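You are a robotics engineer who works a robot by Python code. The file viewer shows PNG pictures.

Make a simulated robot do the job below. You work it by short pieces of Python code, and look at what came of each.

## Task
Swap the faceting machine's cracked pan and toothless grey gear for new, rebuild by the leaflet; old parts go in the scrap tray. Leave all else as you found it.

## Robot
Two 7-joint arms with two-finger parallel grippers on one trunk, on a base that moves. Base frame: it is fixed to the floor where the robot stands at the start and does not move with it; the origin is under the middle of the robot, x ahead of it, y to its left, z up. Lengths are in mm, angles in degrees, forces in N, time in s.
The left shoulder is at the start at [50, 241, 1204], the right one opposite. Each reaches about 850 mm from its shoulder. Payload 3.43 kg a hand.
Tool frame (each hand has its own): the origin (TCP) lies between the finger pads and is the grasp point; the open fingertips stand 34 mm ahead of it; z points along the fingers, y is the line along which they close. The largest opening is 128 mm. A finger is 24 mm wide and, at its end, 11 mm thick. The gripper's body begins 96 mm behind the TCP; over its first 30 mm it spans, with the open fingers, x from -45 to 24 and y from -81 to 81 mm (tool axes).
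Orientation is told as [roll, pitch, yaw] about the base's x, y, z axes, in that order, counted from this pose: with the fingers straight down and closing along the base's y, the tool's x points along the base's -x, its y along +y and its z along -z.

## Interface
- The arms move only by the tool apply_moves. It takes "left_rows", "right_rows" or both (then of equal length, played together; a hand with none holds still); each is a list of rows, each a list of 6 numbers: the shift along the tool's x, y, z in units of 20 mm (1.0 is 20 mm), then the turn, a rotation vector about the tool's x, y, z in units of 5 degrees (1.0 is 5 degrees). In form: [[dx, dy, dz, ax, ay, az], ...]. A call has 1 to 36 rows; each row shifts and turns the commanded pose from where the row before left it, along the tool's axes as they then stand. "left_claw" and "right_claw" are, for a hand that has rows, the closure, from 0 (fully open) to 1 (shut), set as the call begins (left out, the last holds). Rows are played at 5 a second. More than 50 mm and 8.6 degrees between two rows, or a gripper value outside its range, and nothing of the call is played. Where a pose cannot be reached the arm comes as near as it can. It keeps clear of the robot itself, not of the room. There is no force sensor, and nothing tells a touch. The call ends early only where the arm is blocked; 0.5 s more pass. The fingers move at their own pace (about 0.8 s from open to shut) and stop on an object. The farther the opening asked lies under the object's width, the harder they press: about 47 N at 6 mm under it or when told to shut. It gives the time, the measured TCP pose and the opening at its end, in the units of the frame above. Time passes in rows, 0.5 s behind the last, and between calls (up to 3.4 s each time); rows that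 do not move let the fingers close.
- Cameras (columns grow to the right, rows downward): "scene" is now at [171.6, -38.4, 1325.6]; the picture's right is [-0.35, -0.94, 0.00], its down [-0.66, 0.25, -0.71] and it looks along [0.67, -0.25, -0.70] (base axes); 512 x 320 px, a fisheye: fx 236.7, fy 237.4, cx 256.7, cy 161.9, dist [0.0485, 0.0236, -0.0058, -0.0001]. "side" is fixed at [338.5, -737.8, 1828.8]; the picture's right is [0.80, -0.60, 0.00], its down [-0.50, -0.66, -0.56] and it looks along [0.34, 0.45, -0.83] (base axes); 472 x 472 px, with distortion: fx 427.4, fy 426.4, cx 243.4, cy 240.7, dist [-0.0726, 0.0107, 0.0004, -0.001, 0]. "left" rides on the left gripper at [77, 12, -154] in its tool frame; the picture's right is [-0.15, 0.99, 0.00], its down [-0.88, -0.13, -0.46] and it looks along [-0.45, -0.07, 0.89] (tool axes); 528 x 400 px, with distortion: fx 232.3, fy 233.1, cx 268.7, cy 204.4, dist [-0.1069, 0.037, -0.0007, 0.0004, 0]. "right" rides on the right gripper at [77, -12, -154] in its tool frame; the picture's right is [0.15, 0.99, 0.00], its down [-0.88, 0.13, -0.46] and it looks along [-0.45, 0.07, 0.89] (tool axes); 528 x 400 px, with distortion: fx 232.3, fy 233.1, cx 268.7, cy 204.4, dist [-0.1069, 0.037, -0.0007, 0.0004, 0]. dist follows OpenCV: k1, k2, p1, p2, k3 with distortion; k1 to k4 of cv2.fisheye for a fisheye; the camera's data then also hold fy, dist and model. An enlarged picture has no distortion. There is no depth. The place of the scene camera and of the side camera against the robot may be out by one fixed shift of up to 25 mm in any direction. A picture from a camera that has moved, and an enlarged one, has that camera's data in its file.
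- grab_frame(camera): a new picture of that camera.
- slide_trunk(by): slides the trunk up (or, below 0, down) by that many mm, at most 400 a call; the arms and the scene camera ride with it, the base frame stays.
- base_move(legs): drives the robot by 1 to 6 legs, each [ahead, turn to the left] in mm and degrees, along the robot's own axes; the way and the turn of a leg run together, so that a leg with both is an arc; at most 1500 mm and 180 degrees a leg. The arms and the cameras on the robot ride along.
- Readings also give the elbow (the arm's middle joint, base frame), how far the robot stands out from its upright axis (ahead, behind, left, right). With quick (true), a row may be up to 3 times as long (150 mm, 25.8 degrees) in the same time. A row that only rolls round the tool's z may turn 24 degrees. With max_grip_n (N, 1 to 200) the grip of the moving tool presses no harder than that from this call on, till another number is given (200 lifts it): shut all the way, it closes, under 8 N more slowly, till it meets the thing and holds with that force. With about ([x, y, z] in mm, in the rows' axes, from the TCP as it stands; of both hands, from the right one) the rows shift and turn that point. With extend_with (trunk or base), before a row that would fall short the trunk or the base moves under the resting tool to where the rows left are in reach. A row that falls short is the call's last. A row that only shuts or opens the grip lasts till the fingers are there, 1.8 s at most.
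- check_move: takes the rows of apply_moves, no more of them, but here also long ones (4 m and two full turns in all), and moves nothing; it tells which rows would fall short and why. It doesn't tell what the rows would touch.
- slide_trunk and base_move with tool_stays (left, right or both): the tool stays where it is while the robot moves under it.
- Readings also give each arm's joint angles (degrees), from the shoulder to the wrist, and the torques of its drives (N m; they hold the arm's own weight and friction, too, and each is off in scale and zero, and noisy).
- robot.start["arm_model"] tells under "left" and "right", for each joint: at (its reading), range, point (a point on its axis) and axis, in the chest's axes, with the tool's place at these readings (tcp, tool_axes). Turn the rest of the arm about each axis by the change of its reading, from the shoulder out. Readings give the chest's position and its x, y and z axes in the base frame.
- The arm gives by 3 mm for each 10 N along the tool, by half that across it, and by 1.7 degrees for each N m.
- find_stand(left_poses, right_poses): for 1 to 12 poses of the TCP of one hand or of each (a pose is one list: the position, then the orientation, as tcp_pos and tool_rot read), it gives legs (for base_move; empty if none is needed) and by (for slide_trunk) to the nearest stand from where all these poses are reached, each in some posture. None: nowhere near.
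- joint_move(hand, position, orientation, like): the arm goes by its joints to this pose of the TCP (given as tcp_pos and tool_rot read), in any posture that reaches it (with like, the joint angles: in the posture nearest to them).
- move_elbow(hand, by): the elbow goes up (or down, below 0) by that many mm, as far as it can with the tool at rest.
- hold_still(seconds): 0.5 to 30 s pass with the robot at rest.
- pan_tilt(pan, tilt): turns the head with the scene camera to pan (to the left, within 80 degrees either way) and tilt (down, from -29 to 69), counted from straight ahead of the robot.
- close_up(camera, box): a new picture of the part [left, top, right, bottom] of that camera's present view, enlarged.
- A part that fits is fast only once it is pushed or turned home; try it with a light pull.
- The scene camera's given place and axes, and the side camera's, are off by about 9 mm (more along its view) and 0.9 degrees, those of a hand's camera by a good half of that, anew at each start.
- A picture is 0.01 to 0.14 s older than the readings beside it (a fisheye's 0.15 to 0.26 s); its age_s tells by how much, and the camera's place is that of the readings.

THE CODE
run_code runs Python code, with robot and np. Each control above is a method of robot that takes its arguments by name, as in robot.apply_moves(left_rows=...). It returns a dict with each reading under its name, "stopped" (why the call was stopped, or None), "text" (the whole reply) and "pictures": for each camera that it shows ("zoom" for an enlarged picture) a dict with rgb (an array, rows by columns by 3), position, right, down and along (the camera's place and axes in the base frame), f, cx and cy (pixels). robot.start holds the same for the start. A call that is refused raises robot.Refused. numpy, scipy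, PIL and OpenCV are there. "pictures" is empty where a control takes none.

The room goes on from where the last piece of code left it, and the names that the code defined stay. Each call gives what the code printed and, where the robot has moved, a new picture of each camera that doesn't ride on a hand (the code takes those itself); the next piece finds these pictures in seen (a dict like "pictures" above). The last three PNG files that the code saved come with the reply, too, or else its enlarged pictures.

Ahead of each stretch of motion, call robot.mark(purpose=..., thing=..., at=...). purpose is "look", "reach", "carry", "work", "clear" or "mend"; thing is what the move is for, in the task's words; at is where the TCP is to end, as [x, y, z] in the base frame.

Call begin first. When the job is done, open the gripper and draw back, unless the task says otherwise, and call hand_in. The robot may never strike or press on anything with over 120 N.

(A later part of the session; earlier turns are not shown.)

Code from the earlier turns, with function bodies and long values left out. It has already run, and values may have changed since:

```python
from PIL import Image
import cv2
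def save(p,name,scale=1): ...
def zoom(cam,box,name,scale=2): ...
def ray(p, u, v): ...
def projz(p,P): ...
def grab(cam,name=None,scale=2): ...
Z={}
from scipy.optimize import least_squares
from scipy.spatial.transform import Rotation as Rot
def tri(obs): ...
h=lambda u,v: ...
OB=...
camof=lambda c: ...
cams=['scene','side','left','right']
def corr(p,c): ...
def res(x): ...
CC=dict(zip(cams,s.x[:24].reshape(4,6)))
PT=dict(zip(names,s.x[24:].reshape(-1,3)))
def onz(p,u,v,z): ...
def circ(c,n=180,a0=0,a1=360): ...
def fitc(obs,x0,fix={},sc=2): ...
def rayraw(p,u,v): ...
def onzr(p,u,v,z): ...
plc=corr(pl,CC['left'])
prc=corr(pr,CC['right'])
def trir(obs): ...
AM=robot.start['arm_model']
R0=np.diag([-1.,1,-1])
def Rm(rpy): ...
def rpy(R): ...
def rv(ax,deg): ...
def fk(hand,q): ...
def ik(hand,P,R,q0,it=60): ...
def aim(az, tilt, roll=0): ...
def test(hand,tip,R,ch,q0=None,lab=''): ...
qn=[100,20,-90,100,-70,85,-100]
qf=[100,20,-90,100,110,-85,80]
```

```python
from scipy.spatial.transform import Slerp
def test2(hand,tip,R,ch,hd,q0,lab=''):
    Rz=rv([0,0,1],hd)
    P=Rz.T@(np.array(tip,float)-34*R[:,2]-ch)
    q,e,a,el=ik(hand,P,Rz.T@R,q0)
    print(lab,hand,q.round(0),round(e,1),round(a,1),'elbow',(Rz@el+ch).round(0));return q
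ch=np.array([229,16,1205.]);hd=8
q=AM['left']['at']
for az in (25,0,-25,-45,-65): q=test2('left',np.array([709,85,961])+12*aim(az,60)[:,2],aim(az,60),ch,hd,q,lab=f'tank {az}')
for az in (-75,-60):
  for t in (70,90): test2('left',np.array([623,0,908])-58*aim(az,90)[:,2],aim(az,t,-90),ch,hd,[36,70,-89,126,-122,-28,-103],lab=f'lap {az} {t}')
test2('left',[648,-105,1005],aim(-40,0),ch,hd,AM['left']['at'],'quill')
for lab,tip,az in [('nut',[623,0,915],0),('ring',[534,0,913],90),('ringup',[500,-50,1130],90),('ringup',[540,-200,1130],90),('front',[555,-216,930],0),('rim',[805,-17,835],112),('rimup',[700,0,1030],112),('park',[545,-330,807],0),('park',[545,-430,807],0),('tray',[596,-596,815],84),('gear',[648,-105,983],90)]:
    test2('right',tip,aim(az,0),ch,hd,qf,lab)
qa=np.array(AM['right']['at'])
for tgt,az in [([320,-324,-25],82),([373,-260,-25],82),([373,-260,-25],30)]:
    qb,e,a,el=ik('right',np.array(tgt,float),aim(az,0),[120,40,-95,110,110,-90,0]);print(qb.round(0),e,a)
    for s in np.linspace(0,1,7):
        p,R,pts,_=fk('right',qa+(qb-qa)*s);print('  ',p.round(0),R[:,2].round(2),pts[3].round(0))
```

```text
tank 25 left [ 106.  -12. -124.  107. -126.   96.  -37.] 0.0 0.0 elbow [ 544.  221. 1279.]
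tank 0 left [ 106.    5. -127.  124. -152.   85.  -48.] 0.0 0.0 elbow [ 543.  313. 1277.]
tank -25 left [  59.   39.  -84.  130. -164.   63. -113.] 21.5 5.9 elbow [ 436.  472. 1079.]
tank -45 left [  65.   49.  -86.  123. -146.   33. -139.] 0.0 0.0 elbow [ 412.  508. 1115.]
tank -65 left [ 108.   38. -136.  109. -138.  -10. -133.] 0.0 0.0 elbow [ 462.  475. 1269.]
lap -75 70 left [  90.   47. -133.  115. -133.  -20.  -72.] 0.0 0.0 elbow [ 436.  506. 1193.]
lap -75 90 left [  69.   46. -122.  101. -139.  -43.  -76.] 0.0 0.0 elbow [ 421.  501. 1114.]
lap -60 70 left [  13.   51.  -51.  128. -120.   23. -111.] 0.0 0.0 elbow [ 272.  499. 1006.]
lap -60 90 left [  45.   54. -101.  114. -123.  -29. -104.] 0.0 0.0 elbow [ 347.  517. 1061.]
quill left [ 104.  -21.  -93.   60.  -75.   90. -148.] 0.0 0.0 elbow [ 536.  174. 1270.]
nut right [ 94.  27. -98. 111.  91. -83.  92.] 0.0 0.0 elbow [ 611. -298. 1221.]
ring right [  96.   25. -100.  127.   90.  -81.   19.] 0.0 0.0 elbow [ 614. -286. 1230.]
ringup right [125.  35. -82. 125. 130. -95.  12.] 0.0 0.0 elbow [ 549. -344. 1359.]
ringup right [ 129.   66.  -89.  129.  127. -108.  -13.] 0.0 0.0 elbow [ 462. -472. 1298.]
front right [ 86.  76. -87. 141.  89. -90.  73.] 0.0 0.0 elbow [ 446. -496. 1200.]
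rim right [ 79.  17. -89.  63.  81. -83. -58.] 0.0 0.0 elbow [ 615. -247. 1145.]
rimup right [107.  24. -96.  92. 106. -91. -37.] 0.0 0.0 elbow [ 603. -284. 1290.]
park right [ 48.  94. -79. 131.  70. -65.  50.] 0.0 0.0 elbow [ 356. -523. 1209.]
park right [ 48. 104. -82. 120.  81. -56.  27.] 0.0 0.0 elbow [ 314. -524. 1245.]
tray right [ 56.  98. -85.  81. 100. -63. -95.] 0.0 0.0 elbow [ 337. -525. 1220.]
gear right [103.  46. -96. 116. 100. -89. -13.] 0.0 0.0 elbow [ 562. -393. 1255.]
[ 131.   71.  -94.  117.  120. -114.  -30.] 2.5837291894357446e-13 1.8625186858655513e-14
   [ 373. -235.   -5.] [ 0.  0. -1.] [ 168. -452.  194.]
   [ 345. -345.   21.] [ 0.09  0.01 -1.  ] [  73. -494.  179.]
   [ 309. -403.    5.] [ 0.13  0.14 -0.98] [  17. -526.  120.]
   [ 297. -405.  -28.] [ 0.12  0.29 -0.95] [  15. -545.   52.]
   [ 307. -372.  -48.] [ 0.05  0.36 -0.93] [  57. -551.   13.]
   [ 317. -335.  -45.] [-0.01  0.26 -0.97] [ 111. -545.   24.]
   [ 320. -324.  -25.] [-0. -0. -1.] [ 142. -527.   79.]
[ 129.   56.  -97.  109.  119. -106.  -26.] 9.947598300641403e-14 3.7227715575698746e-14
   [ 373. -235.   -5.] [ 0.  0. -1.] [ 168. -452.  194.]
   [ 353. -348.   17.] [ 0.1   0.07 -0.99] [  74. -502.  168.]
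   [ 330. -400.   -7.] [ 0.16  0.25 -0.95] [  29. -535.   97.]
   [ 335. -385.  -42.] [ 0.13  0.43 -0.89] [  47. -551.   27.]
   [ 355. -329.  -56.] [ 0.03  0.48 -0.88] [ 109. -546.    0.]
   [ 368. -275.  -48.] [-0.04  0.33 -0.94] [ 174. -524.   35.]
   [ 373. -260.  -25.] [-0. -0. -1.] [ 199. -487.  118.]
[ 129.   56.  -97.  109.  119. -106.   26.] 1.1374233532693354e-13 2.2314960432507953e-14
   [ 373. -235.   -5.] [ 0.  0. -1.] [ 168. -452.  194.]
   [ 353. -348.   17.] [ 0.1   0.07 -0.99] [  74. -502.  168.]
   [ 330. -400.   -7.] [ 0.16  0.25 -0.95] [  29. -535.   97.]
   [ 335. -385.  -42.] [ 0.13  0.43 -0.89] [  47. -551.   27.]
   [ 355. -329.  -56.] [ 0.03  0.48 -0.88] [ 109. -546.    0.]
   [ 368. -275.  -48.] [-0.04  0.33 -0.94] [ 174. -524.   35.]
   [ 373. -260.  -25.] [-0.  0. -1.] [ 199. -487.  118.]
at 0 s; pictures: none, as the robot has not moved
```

```python
def ik_el(hand,P,R,q0,sw,it=40):
    # IK with the elbow at swivel angle sw (0 = down, 90 = outward, 180 = up); no limits
    q=np.array(q0,float);S=np.array(AM[hand]['point'][1]);Wp=P-236*R[:,2];u=(Wp-S)/np.linalg.norm(Wp-S)
    dn=np.array([0,0,-1.]);dn-=u*(dn@u);dn/=np.linalg.norm(dn);o=np.cross(u,dn)*(1 if hand=='left' else -1)
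    w=dn*np.cos(np.radians(sw))+o*np.sin(np.radians(sw));n=np.cross(u,w)
    for k in range(it):
        p,Rr,pts,axs=fk(hand,q);el=pts[3]-S
        ang=np.arctan2(el@n,el@w);rad=np.hypot(el@n,el@w);t=np.cross(u,el-u*(el@u))/rad
        e=np.r_[(P-p)/300,Rot.from_matrix(R@Rr.T).as_rotvec(),-ang]
        Je=np.r_[(np.cross(axs[:3],pts[3]-pts[:3])@t)/rad,np.zeros(4)]
        J=np.vstack([np.cross(axs,p-pts).T/300,axs.T,Je])
        dq=J.T@np.linalg.solve(J@J.T+1e-4*np.eye(7),e);dq*=min(1,0.4/(np.abs(dq).max()+1e-9));q+=np.degrees(dq)
    return q,fk(hand,q)[2][3],np.abs(e).max()
ch=np.array([230,10,1205.]);hd=5;Rz=rv([0,0,1],hd)
for t in (55,75):
  for sw in (45,90,130):
    q=AM['left']['at'];print('tilt',t,'sw',sw)
    for az in (60,45,25,0,-25,-45,-65):
        R=aim(az,t);P=np.array([709,85,961])-22*R[:,2]
        q,el,e=ik_el('left',Rz.T@(P-ch),Rz.T@R,q,sw);print('  ',az,q.round(0),(Rz@el+ch).round(0),round(e,3))
```

```text
tilt 55 sw 45
   60 [  53.  -15.  -69.   77. -191.  135.  -79.] [ 507.  177. 1035.] 0.0
   45 [  50.   -8.  -71.   93. -194.  131.  -89.] [ 499.  214. 1012.] 0.0
   25 [  45.    3.  -72.  111. -194.  121. -101.] [483. 270. 991.] 0.0
   0 [  39.   18.  -65.  127. -186.  100. -118.] [447. 350. 977.] 0.0
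   -25 [  30.   31.  -49.  131. -164.   75. -144.] [393. 412. 974.] 0.0
   -45 [  26.   35.  -36.  125. -135.   64. -175.] [375. 432. 978.] 0.0
   -65 [  31.   34.  -32.  112. -106.   66. -207.] [393. 434. 990.] 0.0
tilt 55 sw 90
   60 [  81.  -12.  -99.   77. -132.  126.  -44.] [ 560.  196. 1156.] 0.0
   45 [  81.   -5. -100.   93. -138.  122.  -49.] [ 565.  232. 1156.] 0.0
   25 [  81.    5. -101.  111. -148.  115.  -60.] [ 563.  289. 1155.] 0.0
   0 [  81.   22. -103.  127. -160.   95.  -77.] [ 539.  379. 1154.] 0.0
   -25 [  79.   42. -100.  131. -162.   62. -101.] [ 478.  469. 1153.] 0.0
   -45 [  76.   52.  -94.  125. -141.   35. -135.] [ 436.  505. 1154.] 0.0
   -65 [  76.   53.  -91.  112.  -85.   29. -202.] [ 432.  507. 1155.] 0.0
tilt 55 sw 130
   60 [ 105.  -21. -124.   77.  -96.  103.  -33.] [ 546.  152. 1266.] 0.0
   45 [ 108.  -16. -123.   93. -105.   97.  -33.] [ 549.  178. 1286.] 0.0
   25 [ 111.   -8. -125.  111. -120.   90.  -36.] [ 551.  222. 1304.] 0.0
   0 [ 113.    6. -130.  127. -145.   78.  -45.] [ 546.  298. 1315.] 0.0
   -25 [ 116.   24. -139.  131. -170.   53.  -59.] [ 514.  392. 1317.] 0.0
   -45 [ 118.   34. -144.  125. -190.   24.  -62.] [ 483.  440. 1314.] 0.0
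   -65 [ 117.   37. -145.  112. -312.   10.   46.] [ 476.  453. 1305.] 0.0
tilt 75 sw 45
   60 [  48.  -20.  -77.   65. -212.  133.  -83.] [ 483.  152. 1016.] 0.0
   45 [  43.  -10.  -80.   85. -217.  128.  -92.] [475. 201. 988.] 0.0
   25 [  39.    4.  -82.  107. -219.  115. -100.] [456. 273. 966.] 0.0
   0 [  31.   23.  -76.  125. -216.   87. -108.] [406. 372. 958.] 0.0
   -25 [  15.   37.  -51.  130. -193.   46. -132.] [321. 434. 959.] 0.0
   -45 [   9.   37.  -31.  123. -132.   32. -190.] [300. 438. 958.] 0.0
   -65 [  17.   36.  -26.  108.  -87.   48. -233.] [337. 435. 965.] 0.0
tilt 75 sw 90
   60 [  73.  -20. -107.   65. -151.  133.  -50.] [ 538.  153. 1114.] 0.0
   45 [  74.  -12. -109.   85. -158.  132.  -52.] [ 550.  196. 1114.] 0.0
   25 [  74.   -1. -112.  107. -171.  125.  -59.] [ 555.  259. 1113.] 0.0
   0 [  73.   19. -115.  125. -192.  103.  -71.] [ 534.  364. 1111.] 0.0
   -25 [  67.   45. -108.  130. -205.   60.  -83.] [ 453.  478. 1110.] 0.0
   -45 [  60.   57.  -94.  123. -205.   20.  -90.] [ 397.  516. 1111.] 0.0
   -65 [  60.   56.  -86.  108. -205.  -16.  -92.] [ 400.  515. 1113.] 0.0
tilt 75 sw 130
   60 [  93.  -31. -132.   65. -108.  116.  -33.] [ 532.  107. 1204.] 0.0
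   45 [  98.  -25. -131.   85. -116.  113.  -29.] [ 543.  132. 1229.] 0.0
   25 [ 101.  -18. -133.  107. -132.  109.  -27.] [ 556.  173. 1247.] 0.0
   0 [ 101.   -2. -139.  125. -165.  102.  -34.] [ 566.  257. 1250.] 0.0
   -25 [ 102.   23. -146.  130. -203.   76.  -47.] [ 536.  389. 1247.] 0.0
   -45 [ 104.   38. -148.  123. -233.   45.  -37.] [ 489.  458. 1251.] 0.0
   -65 [ 104.   42. -145.  108. -288.   32.   10.] [ 476.  472. 1247.] 0.0
at 0 s; pictures: none, as the robot has not moved
```

```python
LOG=[]
def st(r,hands=('left','right')):
    global last
    last=r
    if r.get('stopped'): print('STOPPED',r['stopped'])
    for hd_ in hands:
        print(hd_,r[hd_+'_tcp_pos'],r[hd_+'_tool_rot'],'w',r[hd_+'_width'],'q',np.round(r[hd_+'_joint angles']).astype(int).tolist(),'el',r[hd_+'_elbow'])
    print('t',r['time_s'],'base',r['robot x, y, heading'],'chest',r['chest position'])
robot.mark(purpose='reach',thing='splash ring over the cracked pan',at=[373,-260,1180])
r=robot.joint_move(hand='right',position=[373,-260,1180],orientation=[0,0,85],like=[125,56,-95,109,115,-105,-29]);st(r)
robot.mark(purpose='reach',thing='faceting machine',at=[589,110,1293])
r=robot.base_move(legs=[[230,5]]);st(r);print(r['text'])
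r=robot.pan_tilt(pan=-12,tilt=58);st(r)
```

```text
left [366.8, 67.8, 1293.3] [-0.1, 0.0, -0.1] w 128.0 q [129, 19, -80, 82, -54, 115, -105] el [285.7, 321.7, 1393.7]
right [372.5, -260.7, 1178.6] [-0.2, 0.0, 84.9] w 128.0 q [133, 56, -102, 109, 120, -104, -30] el [194.8, -487.8, 1334.4]
t 5.9 base [1.4, 5.0, -0.1] chest [0.7, -0.4, 1205.2]
STOPPED stopped in leg 1: the robot was blocked; the commanded pose is now the measured one
left [575.1, 102.7, 1294.7] [0.0, 0.0, 4.4] w 128.0 q [129, 19, -80, 82, -54, 115, -105] el [471.2, 350.4, 1395.2]
right [606.3, -222.7, 1179.6] [0.0, 0.1, 89.3] w 128.0 q [133, 56, -102, 109, 121, -104, -30] el [446.9, -461.6, 1331.2]
t 9.6 base [214.5, 8.4, 4.4] chest [214.4, 8.9, 1203.5]
time_s: 9.6
left_tcp_pos: [575.1, 102.7, 1294.7]
left_tool_rot: [0.0, 0.0, 4.4]
left_width: 128.0
left_joint angles: [128.8, 18.7, -79.7, 81.9, -53.5, 114.6, -105.1]
left_joint torques: [10.61, 0.73, 4.49, -2.41, 0.05, 0.17, -0.04]
left_elbow: [471.2, 350.4, 1395.2]
right_tcp_pos: [606.3, -222.7, 1179.6]
right_tool_rot: [0.0, 0.1, 89.3]
right_width: 128.0
right_joint angles: [132.8, 55.5, -101.9, 108.9, 120.6, -104.5, -30.1]
right_joint torques: [8.46, -4.22, 4.66, -2.39, 0.02, -0.06, 0.04]
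right_elbow: [446.9, -461.6, 1331.2]
trunk travel left (down, up): [-375.0, 26.0]
robot x, y, heading: [214.5, 8.4, 4.4]
stands out: [455.0, 280.0, 387.0, 552.0]
chest position: [214.4, 8.9, 1203.5]
chest axes: [[0.997, 0.0771, -0.0003], [-0.0771, 0.997, 0.0001], [0.0003, 0.0, 1.0]]
head pan, tilt: [-20.7, 44.5]
stopped in leg 1: the robot was blocked; the commanded pose is now the measured one
left [574.6, 102.4, 1295.0] [0.0, -0.1, 4.4] w 128.0 q [129, 19, -80, 82, -54, 115, -105] el [471.2, 350.4, 1395.2]
right [605.8, -222.8, 1179.9] [0.0, 0.1, 89.3] w 128.0 q [133, 56, -102, 109, 121, -104, -30] el [446.9, -461.6, 1331.2]
t 10.8 base [214.7, 8.4, 4.4] chest [214.1, 8.9, 1203.5]
at 11 s; pictures: scene, side
```

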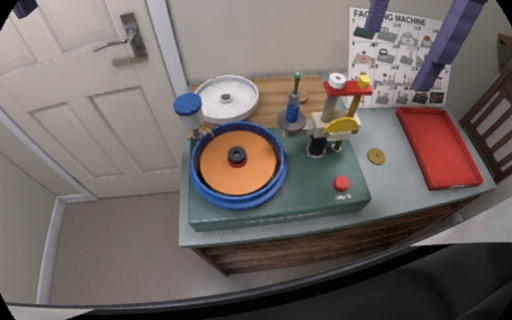

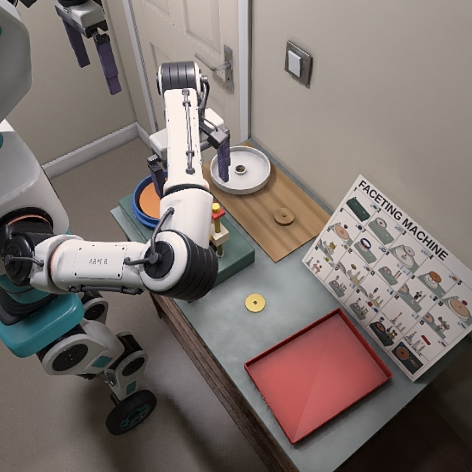

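```python
z=robot.close_up(camera='side',box=[170,250,400,450])['pictures']['zoom']
g=lambda p:cv2.cvtColor(np.asarray(p['rgb']).astype(np.uint8),cv2.COLOR_RGB2GRAY).astype(np.float32)
for (x0,y0,x1,y1) in [(140,105,205,165),(320,120,470,300),(200,380,300,470),(140,230,190,290)]:
    print(cv2.phaseCorrelate(g(z)[y0:y1,x0:x1],g(Z['sd4'])[y0:y1,x0:x1]))
pl2=grab('left','a.png');pr2=grab('right','b.png')
Z['sc4']=zoom('scene',[165,65,325,225],'c.png')
print({k:v for k,v in Z['sc4'].items() if k!='rgb'})
```

```text
((0.08051782582784739, -0.020257756075881872), 0.9894947155758187)
((-0.001200372324547061, -0.00017722490414939784), 0.9807814933105752)
((0.09413117895587675, -0.046910287494881686), 0.9093527047369215)
((-0.15498949321220223, -0.09041455769677498), 0.9659502841631571)
{'position': array([ 371.5,    2.1, 1302.5]), 'right': array([-0.1337, -0.991 ,  0.    ]), 'down': array([-0.841 ,  0.1135, -0.5291]), 'along': array([ 0.5243, -0.0707, -0.8486]), 'f': 696.0, 'cx': 295.8, 'cy': 313.0, 'age_s': 0.188}
at 11 s; pictures: a.png, b.png, c.png
```

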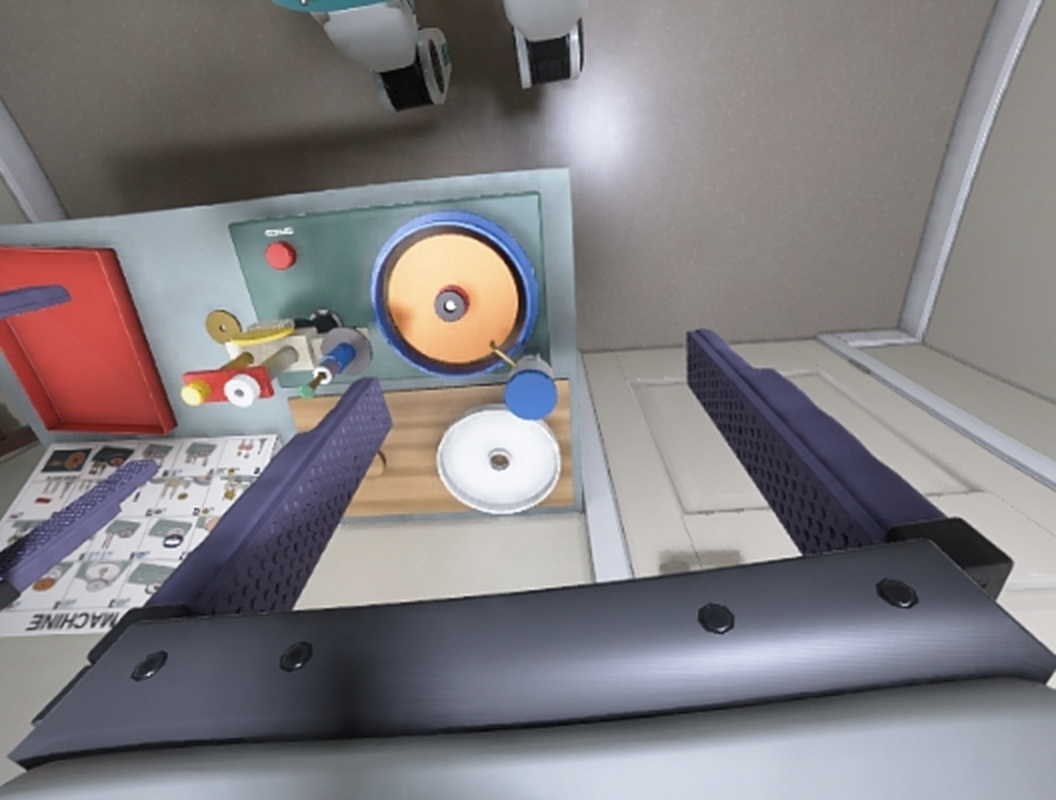

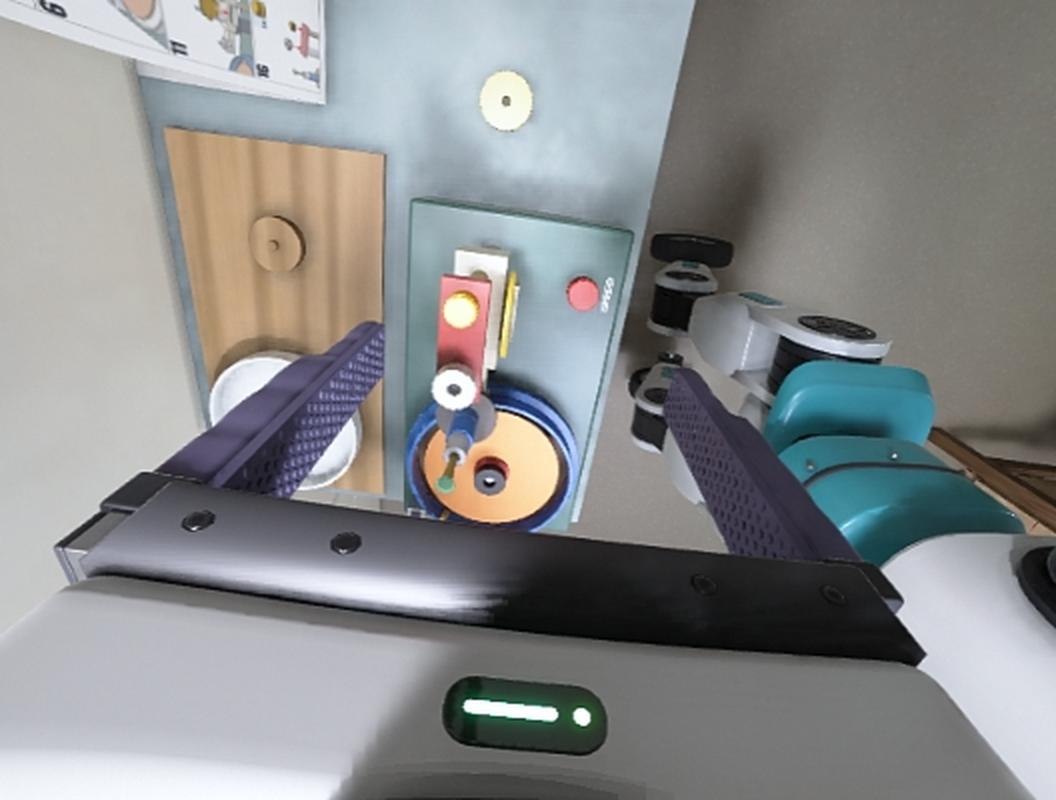

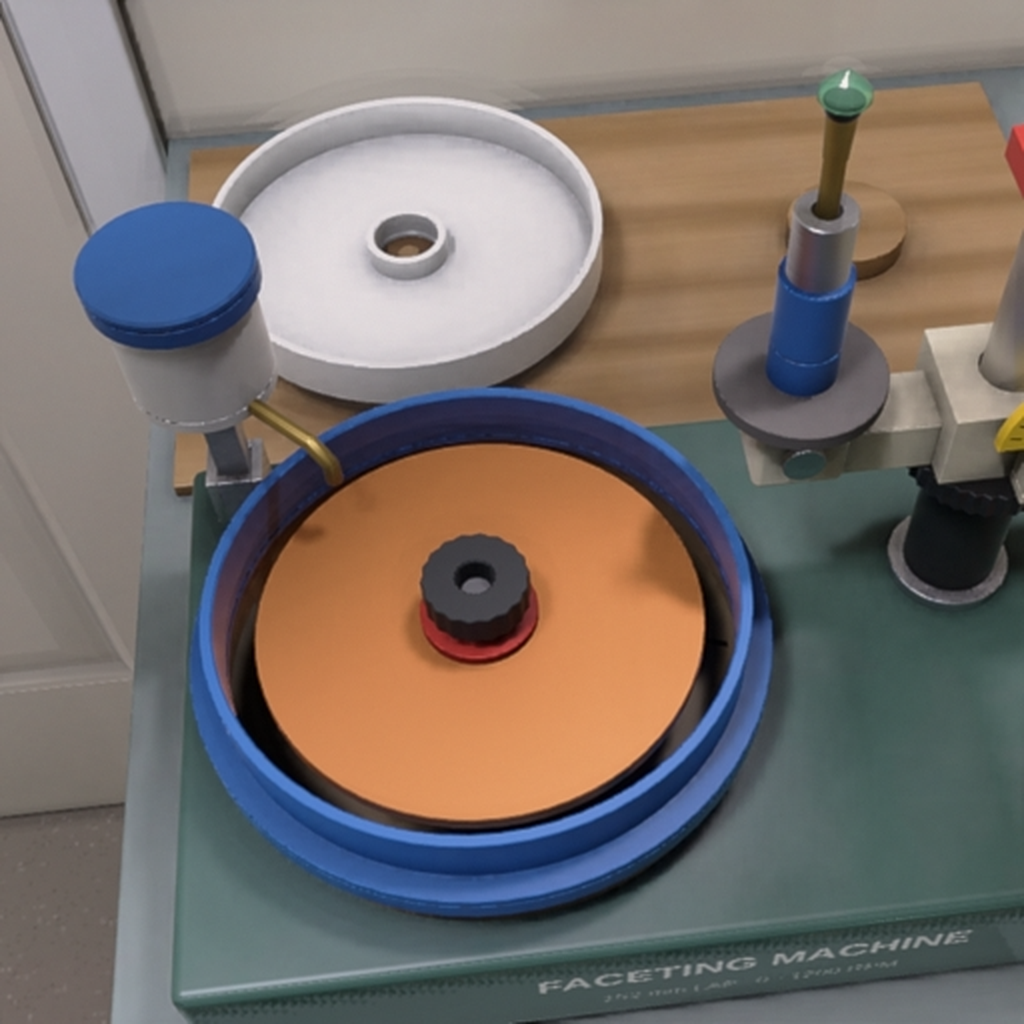

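```python
Z['l2']=zoom('left',[85,95,295,255],'a.png')
Z['r2']=zoom('right',[110,30,330,270],'b.png')
Z['sc5']=zoom('scene',[270,65,400,195],'c.png')
```

```text
at 11 s; pictures: a.png, b.png, c.png
```

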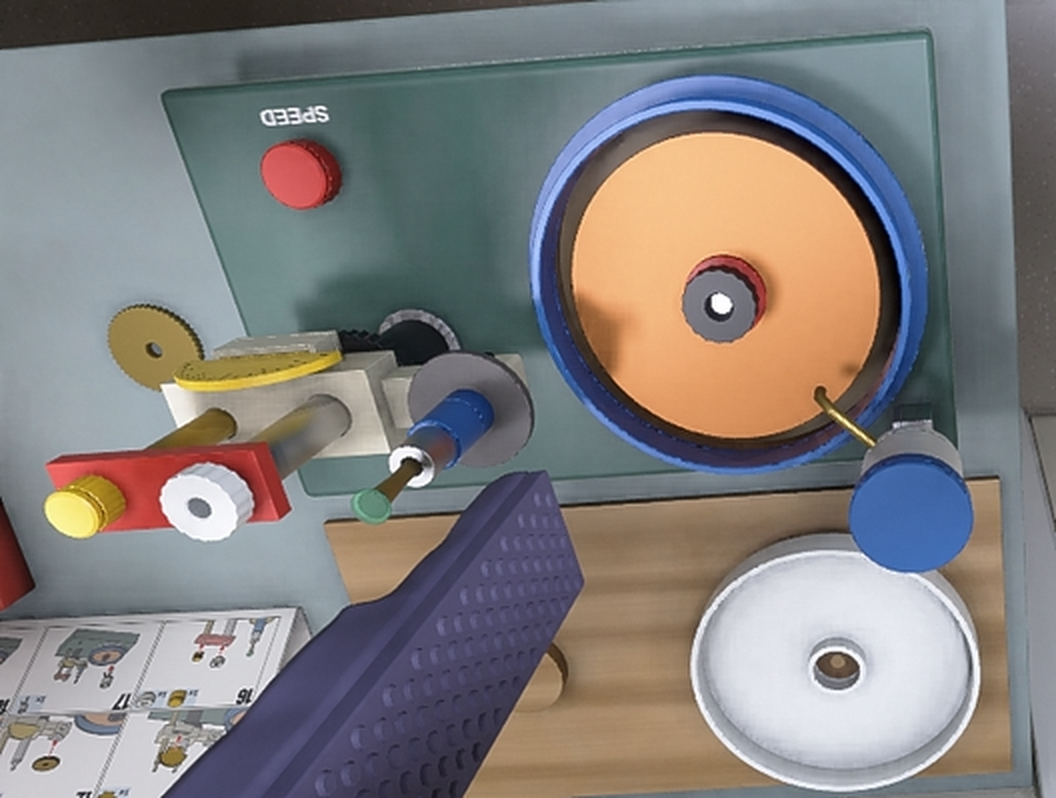

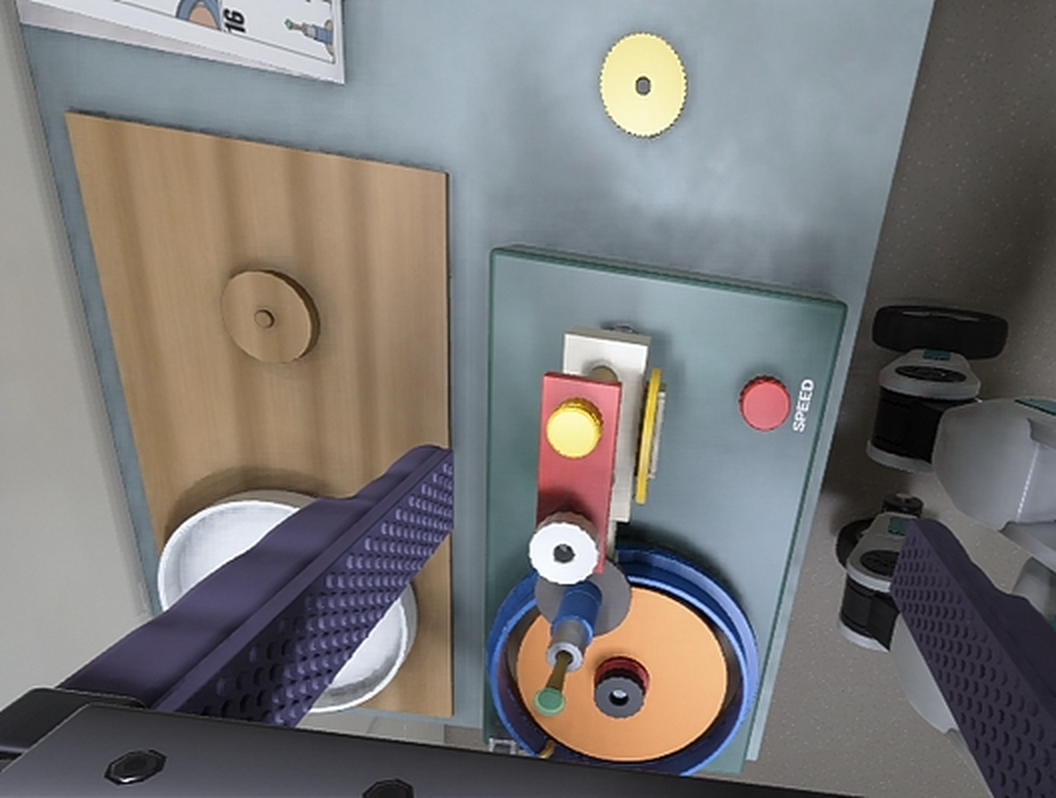

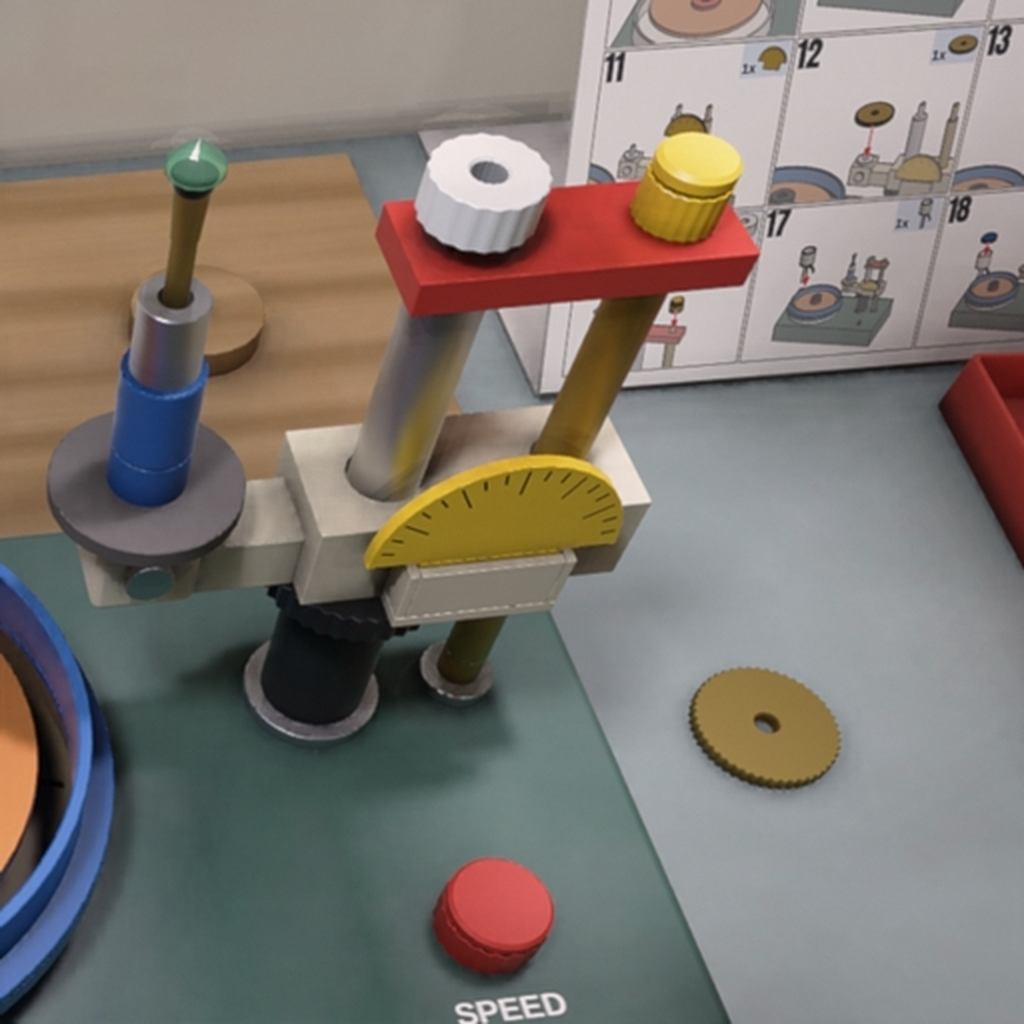

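```python
def add(c,d):
    for k,v in d.items(): OB.setdefault(k,{})[c]=v
add('l2',dict(wknob=(199,509),yknob=(72,514),plFL=(252,445),plFR=(47,461),quill=(410,467),nut=(719,305),lid=(911,517),hub=(836,669),gear=(153,350),speed=(293,175),boardFR=(324,523),boardFL=(1000,481)))
add('r2',dict(wknob=(562,553),yknob=(573,432),quill=(565,656),nut=(618,698),gear=(643,85),speed=(765,404),boardFR=(446,174),peg=(262,319),boardBR=(65,113),plFR=(616,383)))
add('sc4',dict(nut=(475,576),lid=(167,262),hub=(407,235),quill=(826,209),boardFL=(174,488),boardBR=(978,83)))
add('sc5',dict(wknob=(487,172),yknob=(697,159),plFL=(421,285),plFR=(757,256),quill=(175,299),gear=(767,722),speed=(498,905),boardBR=(346,154)))
add('sc1',dict(boardBR=(662,359)))
def camof(c): return 'scene' if c.startswith('sc') else 'side' if c.startswith('sd') else 'left' if c[0]=='l' else 'right'
def corr2(p,c,shift=np.zeros(3)):
    A=np.array([p['right'],p['down'],p['along']]).T
    U,_,Vt=np.linalg.svd(A);A=U@Vt
    B=A@Rot.from_rotvec(np.radians(c[3:])).as_matrix()
    q=dict(p);q['position']=p['position']+A@c[:3]+shift
    q['right'],q['down'],q['along']=B.T
    return q
EXTRA=[]
def bundle(show=True):
    global CC,PT,SH,DP
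    names=list(OB)
    X0=np.array([PT[k] if k in PT else tri([(Z[c],h(*uv)) for c,uv in OB[k].items()])[0] for k in names])
    sp={'scene':(7,.6),'side':(13,.6),'left':(3.5,.35),'right':(3.5,.35)}
    views=sorted({c for k in OB for c in OB[k]})
    key=lambda c:(camof(c),)+tuple(np.round(Z[c]['position']/2))
    stations=sorted({key(c) for c in views if camof(c)!='side'})
    ns=len(stations)
    def cor(c,C,sh,D):
        cc=C[cams.index(camof(c))].copy()
        if camof(c)!='side': cc=cc+D[stations.index(key(c))]
        return corr2(Z[c],cc,sh if camof(c)=='scene' else np.zeros(3))
    def res(x,det=False):
        C=x[:24].reshape(4,6);sh=x[24:27];D=x[27:27+6*ns].reshape(-1,6);X=x[27+6*ns:].reshape(-1,3);r=[];lab=[]
        V={c:cor(c,C,sh,D) for c in views}
        for i,k in enumerate(names):
            for c,uv in OB[k].items():
                r+=list((projz(V[c],X[i])-h(*uv))/0.7);lab+=[(k,c)]*2
        if det: return [(l,round(v*.7,1)) for l,v in zip(lab,r) if abs(v)>2.2]
        for i,c in enumerate(cams): r+=list(C[i,:3]/sp[c][0])+list(C[i,3:]/sp[c][1])
        r+=list(sh/10)+list((D[:,:3]/0.4).ravel())+list((D[:,3:]/0.1).ravel())
        for grp in (['tFL','tFR','tBL','tBR'],['boardFR','boardFL','boardBR']):
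            t=[X[names.index(k)][2] for k in grp]; r+=list((np.array(t)-np.mean(t))/0.5)
        for f in EXTRA: r+=list(f(dict(zip(cams,C)),dict(zip(names,X))))
        return np.array(r)
    s=least_squares(res,np.r_[np.zeros(27+6*ns),X0.ravel()],loss='soft_l1',f_scale=2)
    CC=dict(zip(cams,s.x[:24].reshape(4,6)));SH=s.x[24:27];PT=dict(zip(names,s.x[27+6*ns:].reshape(-1,3)))
    cov=np.linalg.inv(s.jac.T@s.jac);sd=np.sqrt(np.diag(cov))
    if show:
        for i,c in enumerate(cams): print(c,CC[c].round(2),sd[6*i:6*i+6].round(2))
        print('shift',SH.round(1))
        for i,k in enumerate(names): print(k,PT[k].round(1),sd[27+6*ns+3*i:30+6*ns+3*i].round(1))
        print('rms',np.std(s.fun),res(s.x,True))
np.set_printoptions(suppress=True,linewidth=160)
bundle()
def cz(c): return corr2(Z[c],CC[camof(c)],SH if camof(c)=='scene' else np.zeros(3))
ims=[]
for cam,bx in [('left',[150,170,230,240]),('left',[320,150,400,220]),('right',[150,145,230,215]),('right',[310,170,390,240])]:
    k=cam[0]+'f'+str(len(ims));Z[k]=robot.close_up(camera=cam,box=bx)['pictures']['zoom'];im=np.asarray(Z[k]['rgb']).astype(np.uint8)
    im=(255*(im/255.)**0.6).astype(np.uint8);im=cv2.resize(im,None,fx=2,fy=2,interpolation=cv2.INTER_CUBIC)
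    P=np.array(last[cam+'_tcp_pos']);R=Rm(last[cam+'_tool_rot'])
    for sy in (-64,64):
        pts=np.array([[-12,sy,-20],[-12,sy,34],[12,sy,34],[12,sy,-20]])@R.T+P
        q=(projz(cz(k),pts)+.5)*2-.5
        cv2.polylines(im,[np.round(q*8).astype(np.int32)],False,(0,255,0),1,cv2.LINE_AA,3)
    ims.append(im[:798,:1056])
Image.fromarray(np.hstack(ims[:2])).save('a.png');Image.fromarray(np.hstack(ims[2:])).save('b.png')
```

```text
scene [ 2.67  5.96 -3.98  0.78 -0.74 -0.11] [4.91 3.86 4.1  0.14 0.16 0.17]
side [12.31  9.32 -0.65  0.35 -0.73  0.02] [3.49 3.19 4.89 0.13 0.18 0.17]
left [ 1.93 -0.83  6.65 -0.02  0.07  0.22] [1.71 2.05 3.08 0.15 0.15 0.18]
right [ 3.99  3.78 -4.89  0.07 -0.01 -0.25] [1.67 2.09 2.97 0.14 0.18 0.18]
shift [-0.3 -5.7 -0.8]
wknob [ 650.1 -171.  1075.2] [1.3 1.2 3.5]
yknob [ 649.7 -220.8 1073.6] [1.4 1.3 3.5]
plFL [ 635.  -155.3 1057.6] [1.3 1.1 3.5]
plFR [ 635.3 -236.7 1056.6] [1.3 1.3 3.5]
quill [ 650.2 -102.6 1047.1] [1.3 1.1 3.5]
peg [ 893.7 -196.3  828.3] [2.5 1.7 4.3]
nut [625.1   3.7 931.2] [1.3 1.2 3.8]
lid [711.4  88.9 996.6] [1.7 1.5 3.7]
hub [894.7  22.8 838.6] [2.6 1.7 4.3]
spout [668.5  47.5 934.5] [1.6 1.4 3.9]
gear [ 655.6 -364.   808.5] [1.7 1.9 4.3]
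speed [ 556.1 -200.3  889.6] [1.2 1.2 4. ]
tFL [ 531.7 -485.1  830.8] [1.7 2.3 4.3]
tFR [ 510.  -689.2  830.3] [2.1 3.3 4.3]
tBL [ 811.9 -514.4  830.3] [2.6 2.7 4.3]
tBR [ 790.5 -718.   830.4] [2.8 3.6 4.3]
baseFR [ 517.4 -261.9  869.4] [1.3 1.3 4.1]
boardFR [ 776.6 -299.6  808.5] [2.1 1.8 4.4]
boardFL [778.7 138.  808.4] [2.2 1.8 4.4]
boardBR [1009.9 -300.7  808.5] [3.3 2.3 4.4]
rms 0.8795189374816891 [(('plFL', 'l1'), np.float64(-6.6)), (('plFL', 'l2'), np.float64(2.0))]
at 11 s; pictures: none, as the robot has not moved
```

View /workdir/runs/start0/a.png

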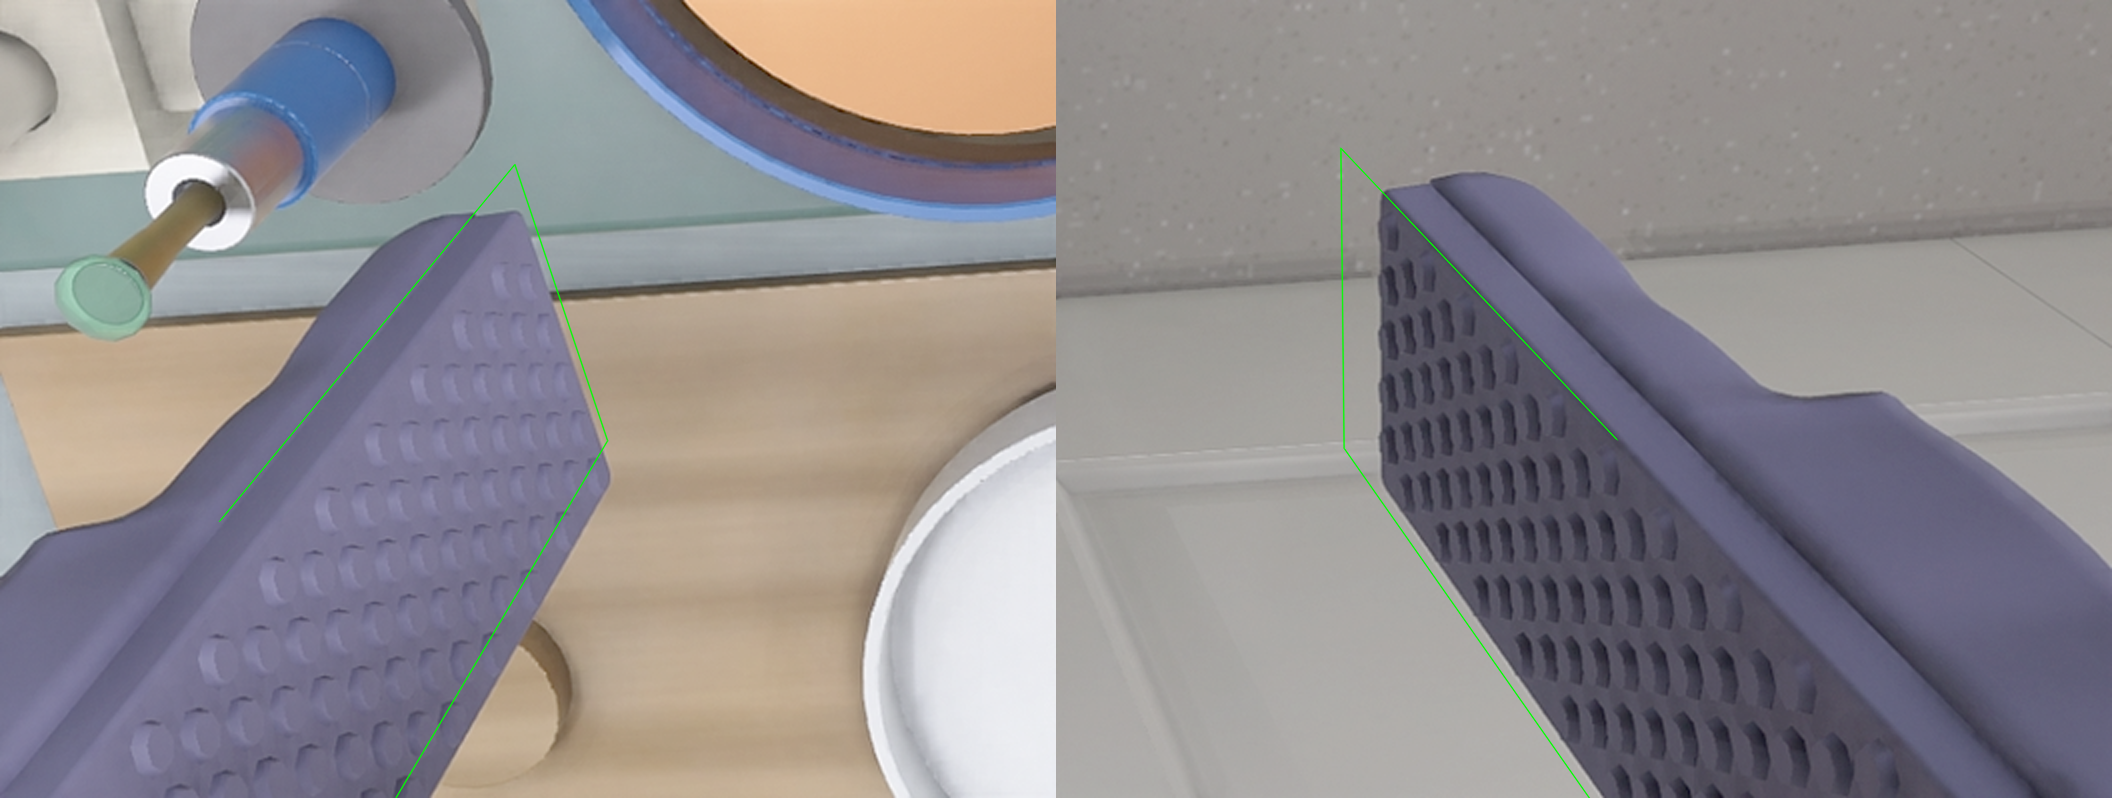

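View /workdir/runs/start0/b.png

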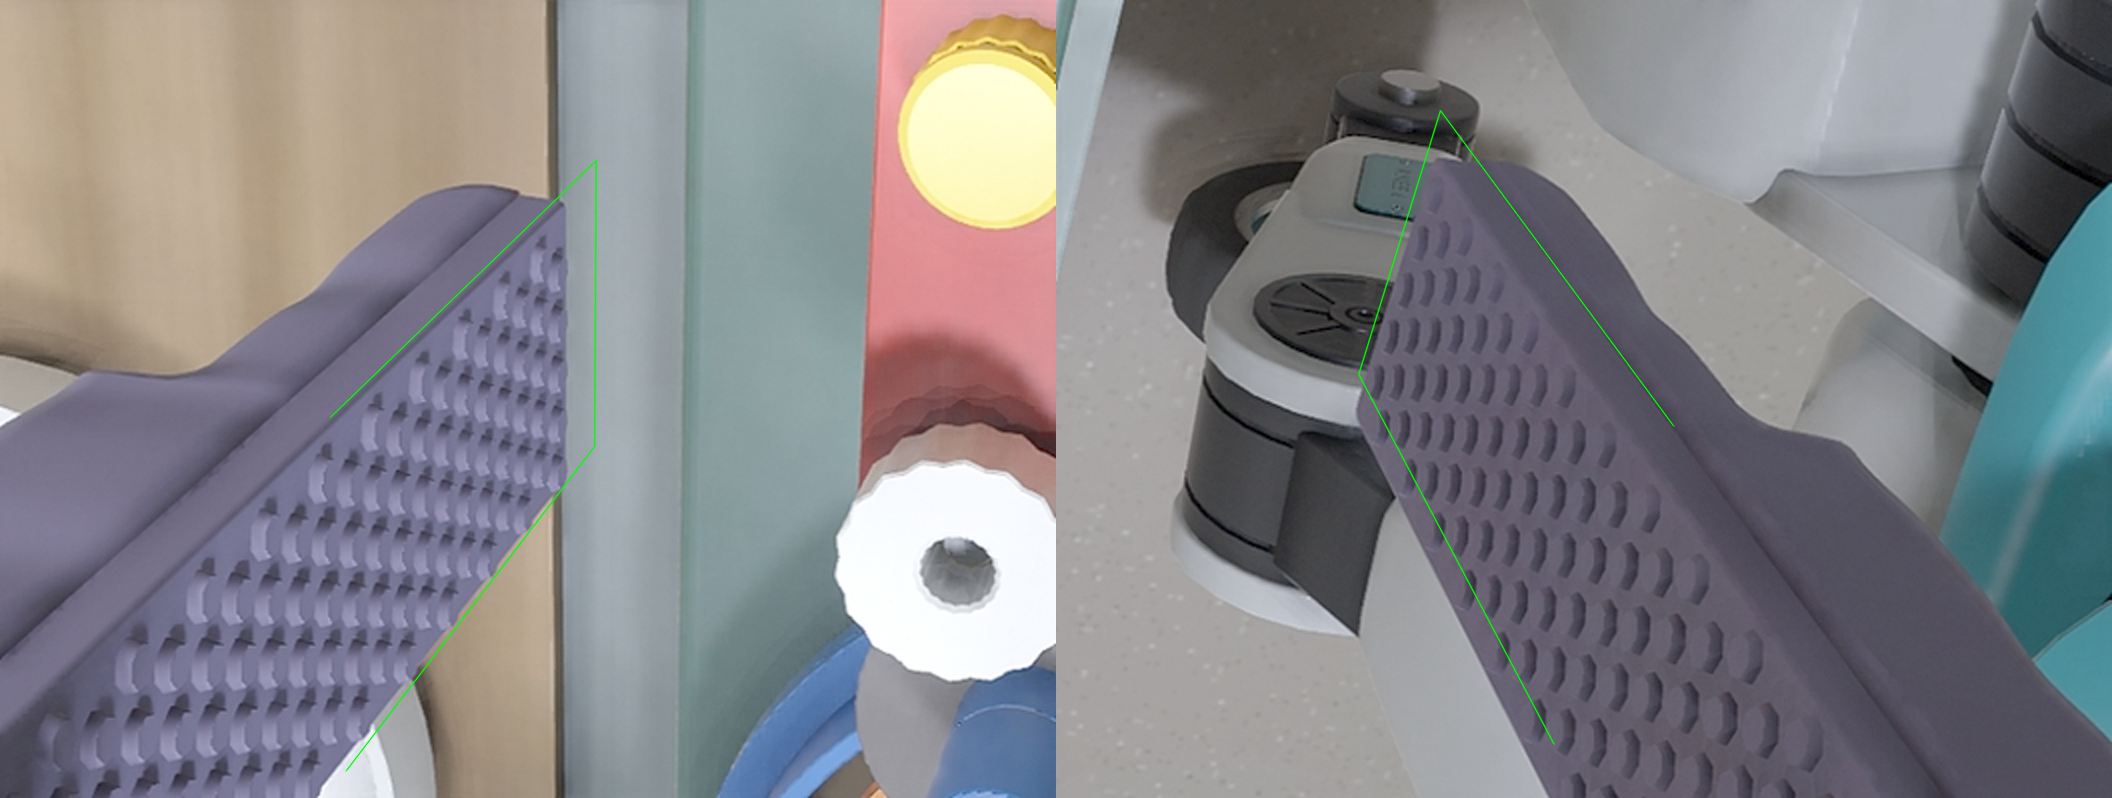

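```python
FO={'lf0':[((12,-64),(520,211)),((-12,-64),(612,482))],'lf1':[((12,64),(328,190)),((-12,64),(324,488))],
    'rf2':[((12,-64),(565,202)),((-12,-64),(566,484))],'rf3':[((12,64),(382,158)),((-12,64),(300,408))]}
FP={c:(np.array(last[camof(c)+'_tcp_pos']),Rm(last[camof(c)+'_tool_rot'])) for c in FO}
for c in FO:
    P,R=FP[c];print(c,(R.T@(Z[c]['position']-P)).round(2),(R.T@Z[c]['along']).round(4))
def fing(C,X,det=False):
    r=[]
    for c in FO:
        p=corr2(Z[c],C[camof(c)]);P,R=FP[c]
        for (x,y),uv in FO[c]: r+=list((projz(p,P+R@np.array([x,y,34.]))-h(*uv))/2.5)
    return r
EXTRA=[fing]
del OB['plFL']['l1']
bundle();print(np.round(fing(CC,PT),1)*2.5)
```

```text
lf0 [  77.14   13.28 -154.13] [-0.4505 -0.0683  0.8901]
lf1 [  77.14   13.28 -154.13] [-0.4505 -0.0683  0.8901]
rf2 [  76.92  -12.84 -154.67] [-0.4535  0.0672  0.8887]
rf3 [  76.92  -12.84 -154.67] [-0.4535  0.0672  0.8887]
scene [ 4.11  6.6  -3.38  0.82 -0.78 -0.09] [4.79 3.54 3.99 0.13 0.13 0.13]
side [11.76 14.5   1.33  0.4  -0.7   0.01] [2.65 2.11 2.82 0.12 0.16 0.11]
left [ 0.2  -4.45 10.39 -0.05  0.09  0.21] [0.53 0.52 0.55 0.14 0.13 0.11]
right [ 5.68  0.17 -1.56  0.05 -0.15 -0.24] [0.64 0.54 0.58 0.13 0.15 0.12]
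shift [-1.6 -5.8 -4.8]
wknob [ 648.9 -172.4 1070.3] [0.7 0.6 0.9]
yknob [ 648.5 -222.3 1068.7] [0.7 0.7 0.9]
plFL [ 633.7 -156.8 1052.8] [0.7 0.6 0.9]
plFR [ 634.1 -238.1 1051.6] [0.7 0.7 1. ]
quill [ 649.1 -104.  1042.2] [0.7 0.6 0.9]
peg [ 893.2 -197.6  823.2] [1.8 1.1 1.9]
nut [624.    2.6 926.2] [0.9 0.7 1.3]
lid [710.3  87.8 991.8] [1.1 0.8 1.2]
hub [894.1  21.7 833.7] [1.9 1.1 1.9]
spout [667.5  46.4 929.6] [1.1 0.9 1.4]
gear [ 654.7 -365.5  803.2] [1.2 1.2 1.9]
speed [ 554.9 -201.5  884.6] [0.9 0.8 1.5]
tFL [ 530.6 -486.7  825.4] [1.2 1.5 1.9]
tFR [ 508.8 -691.   824.9] [1.5 2.  1.9]
tBL [ 811.2 -516.1  825. ] [1.9 1.7 1.9]
tBR [ 789.7 -719.9  825. ] [2.  2.2 2. ]
baseFR [ 516.2 -263.1  864.3] [1.1 0.9 1.8]
boardFR [ 775.8 -301.1  803.3] [1.5 1.2 1.9]
boardFL [778.  137.1 803.3] [1.7 1.2 1.9]
boardBR [1009.7 -302.2  803.3] [2.5 1.5 2. ]
rms 0.6669113842339606 [(('plFL', 'l2'), np.float64(1.9))]
[-0.25 -2.25  0.75  1.75 -1.75 -1.5   0.5   1.25  0.5  -1.75  0.25  1.25  0.   -4.   -0.25  4.  ]
at 11 s; pictures: none, as the robot has not moved
```

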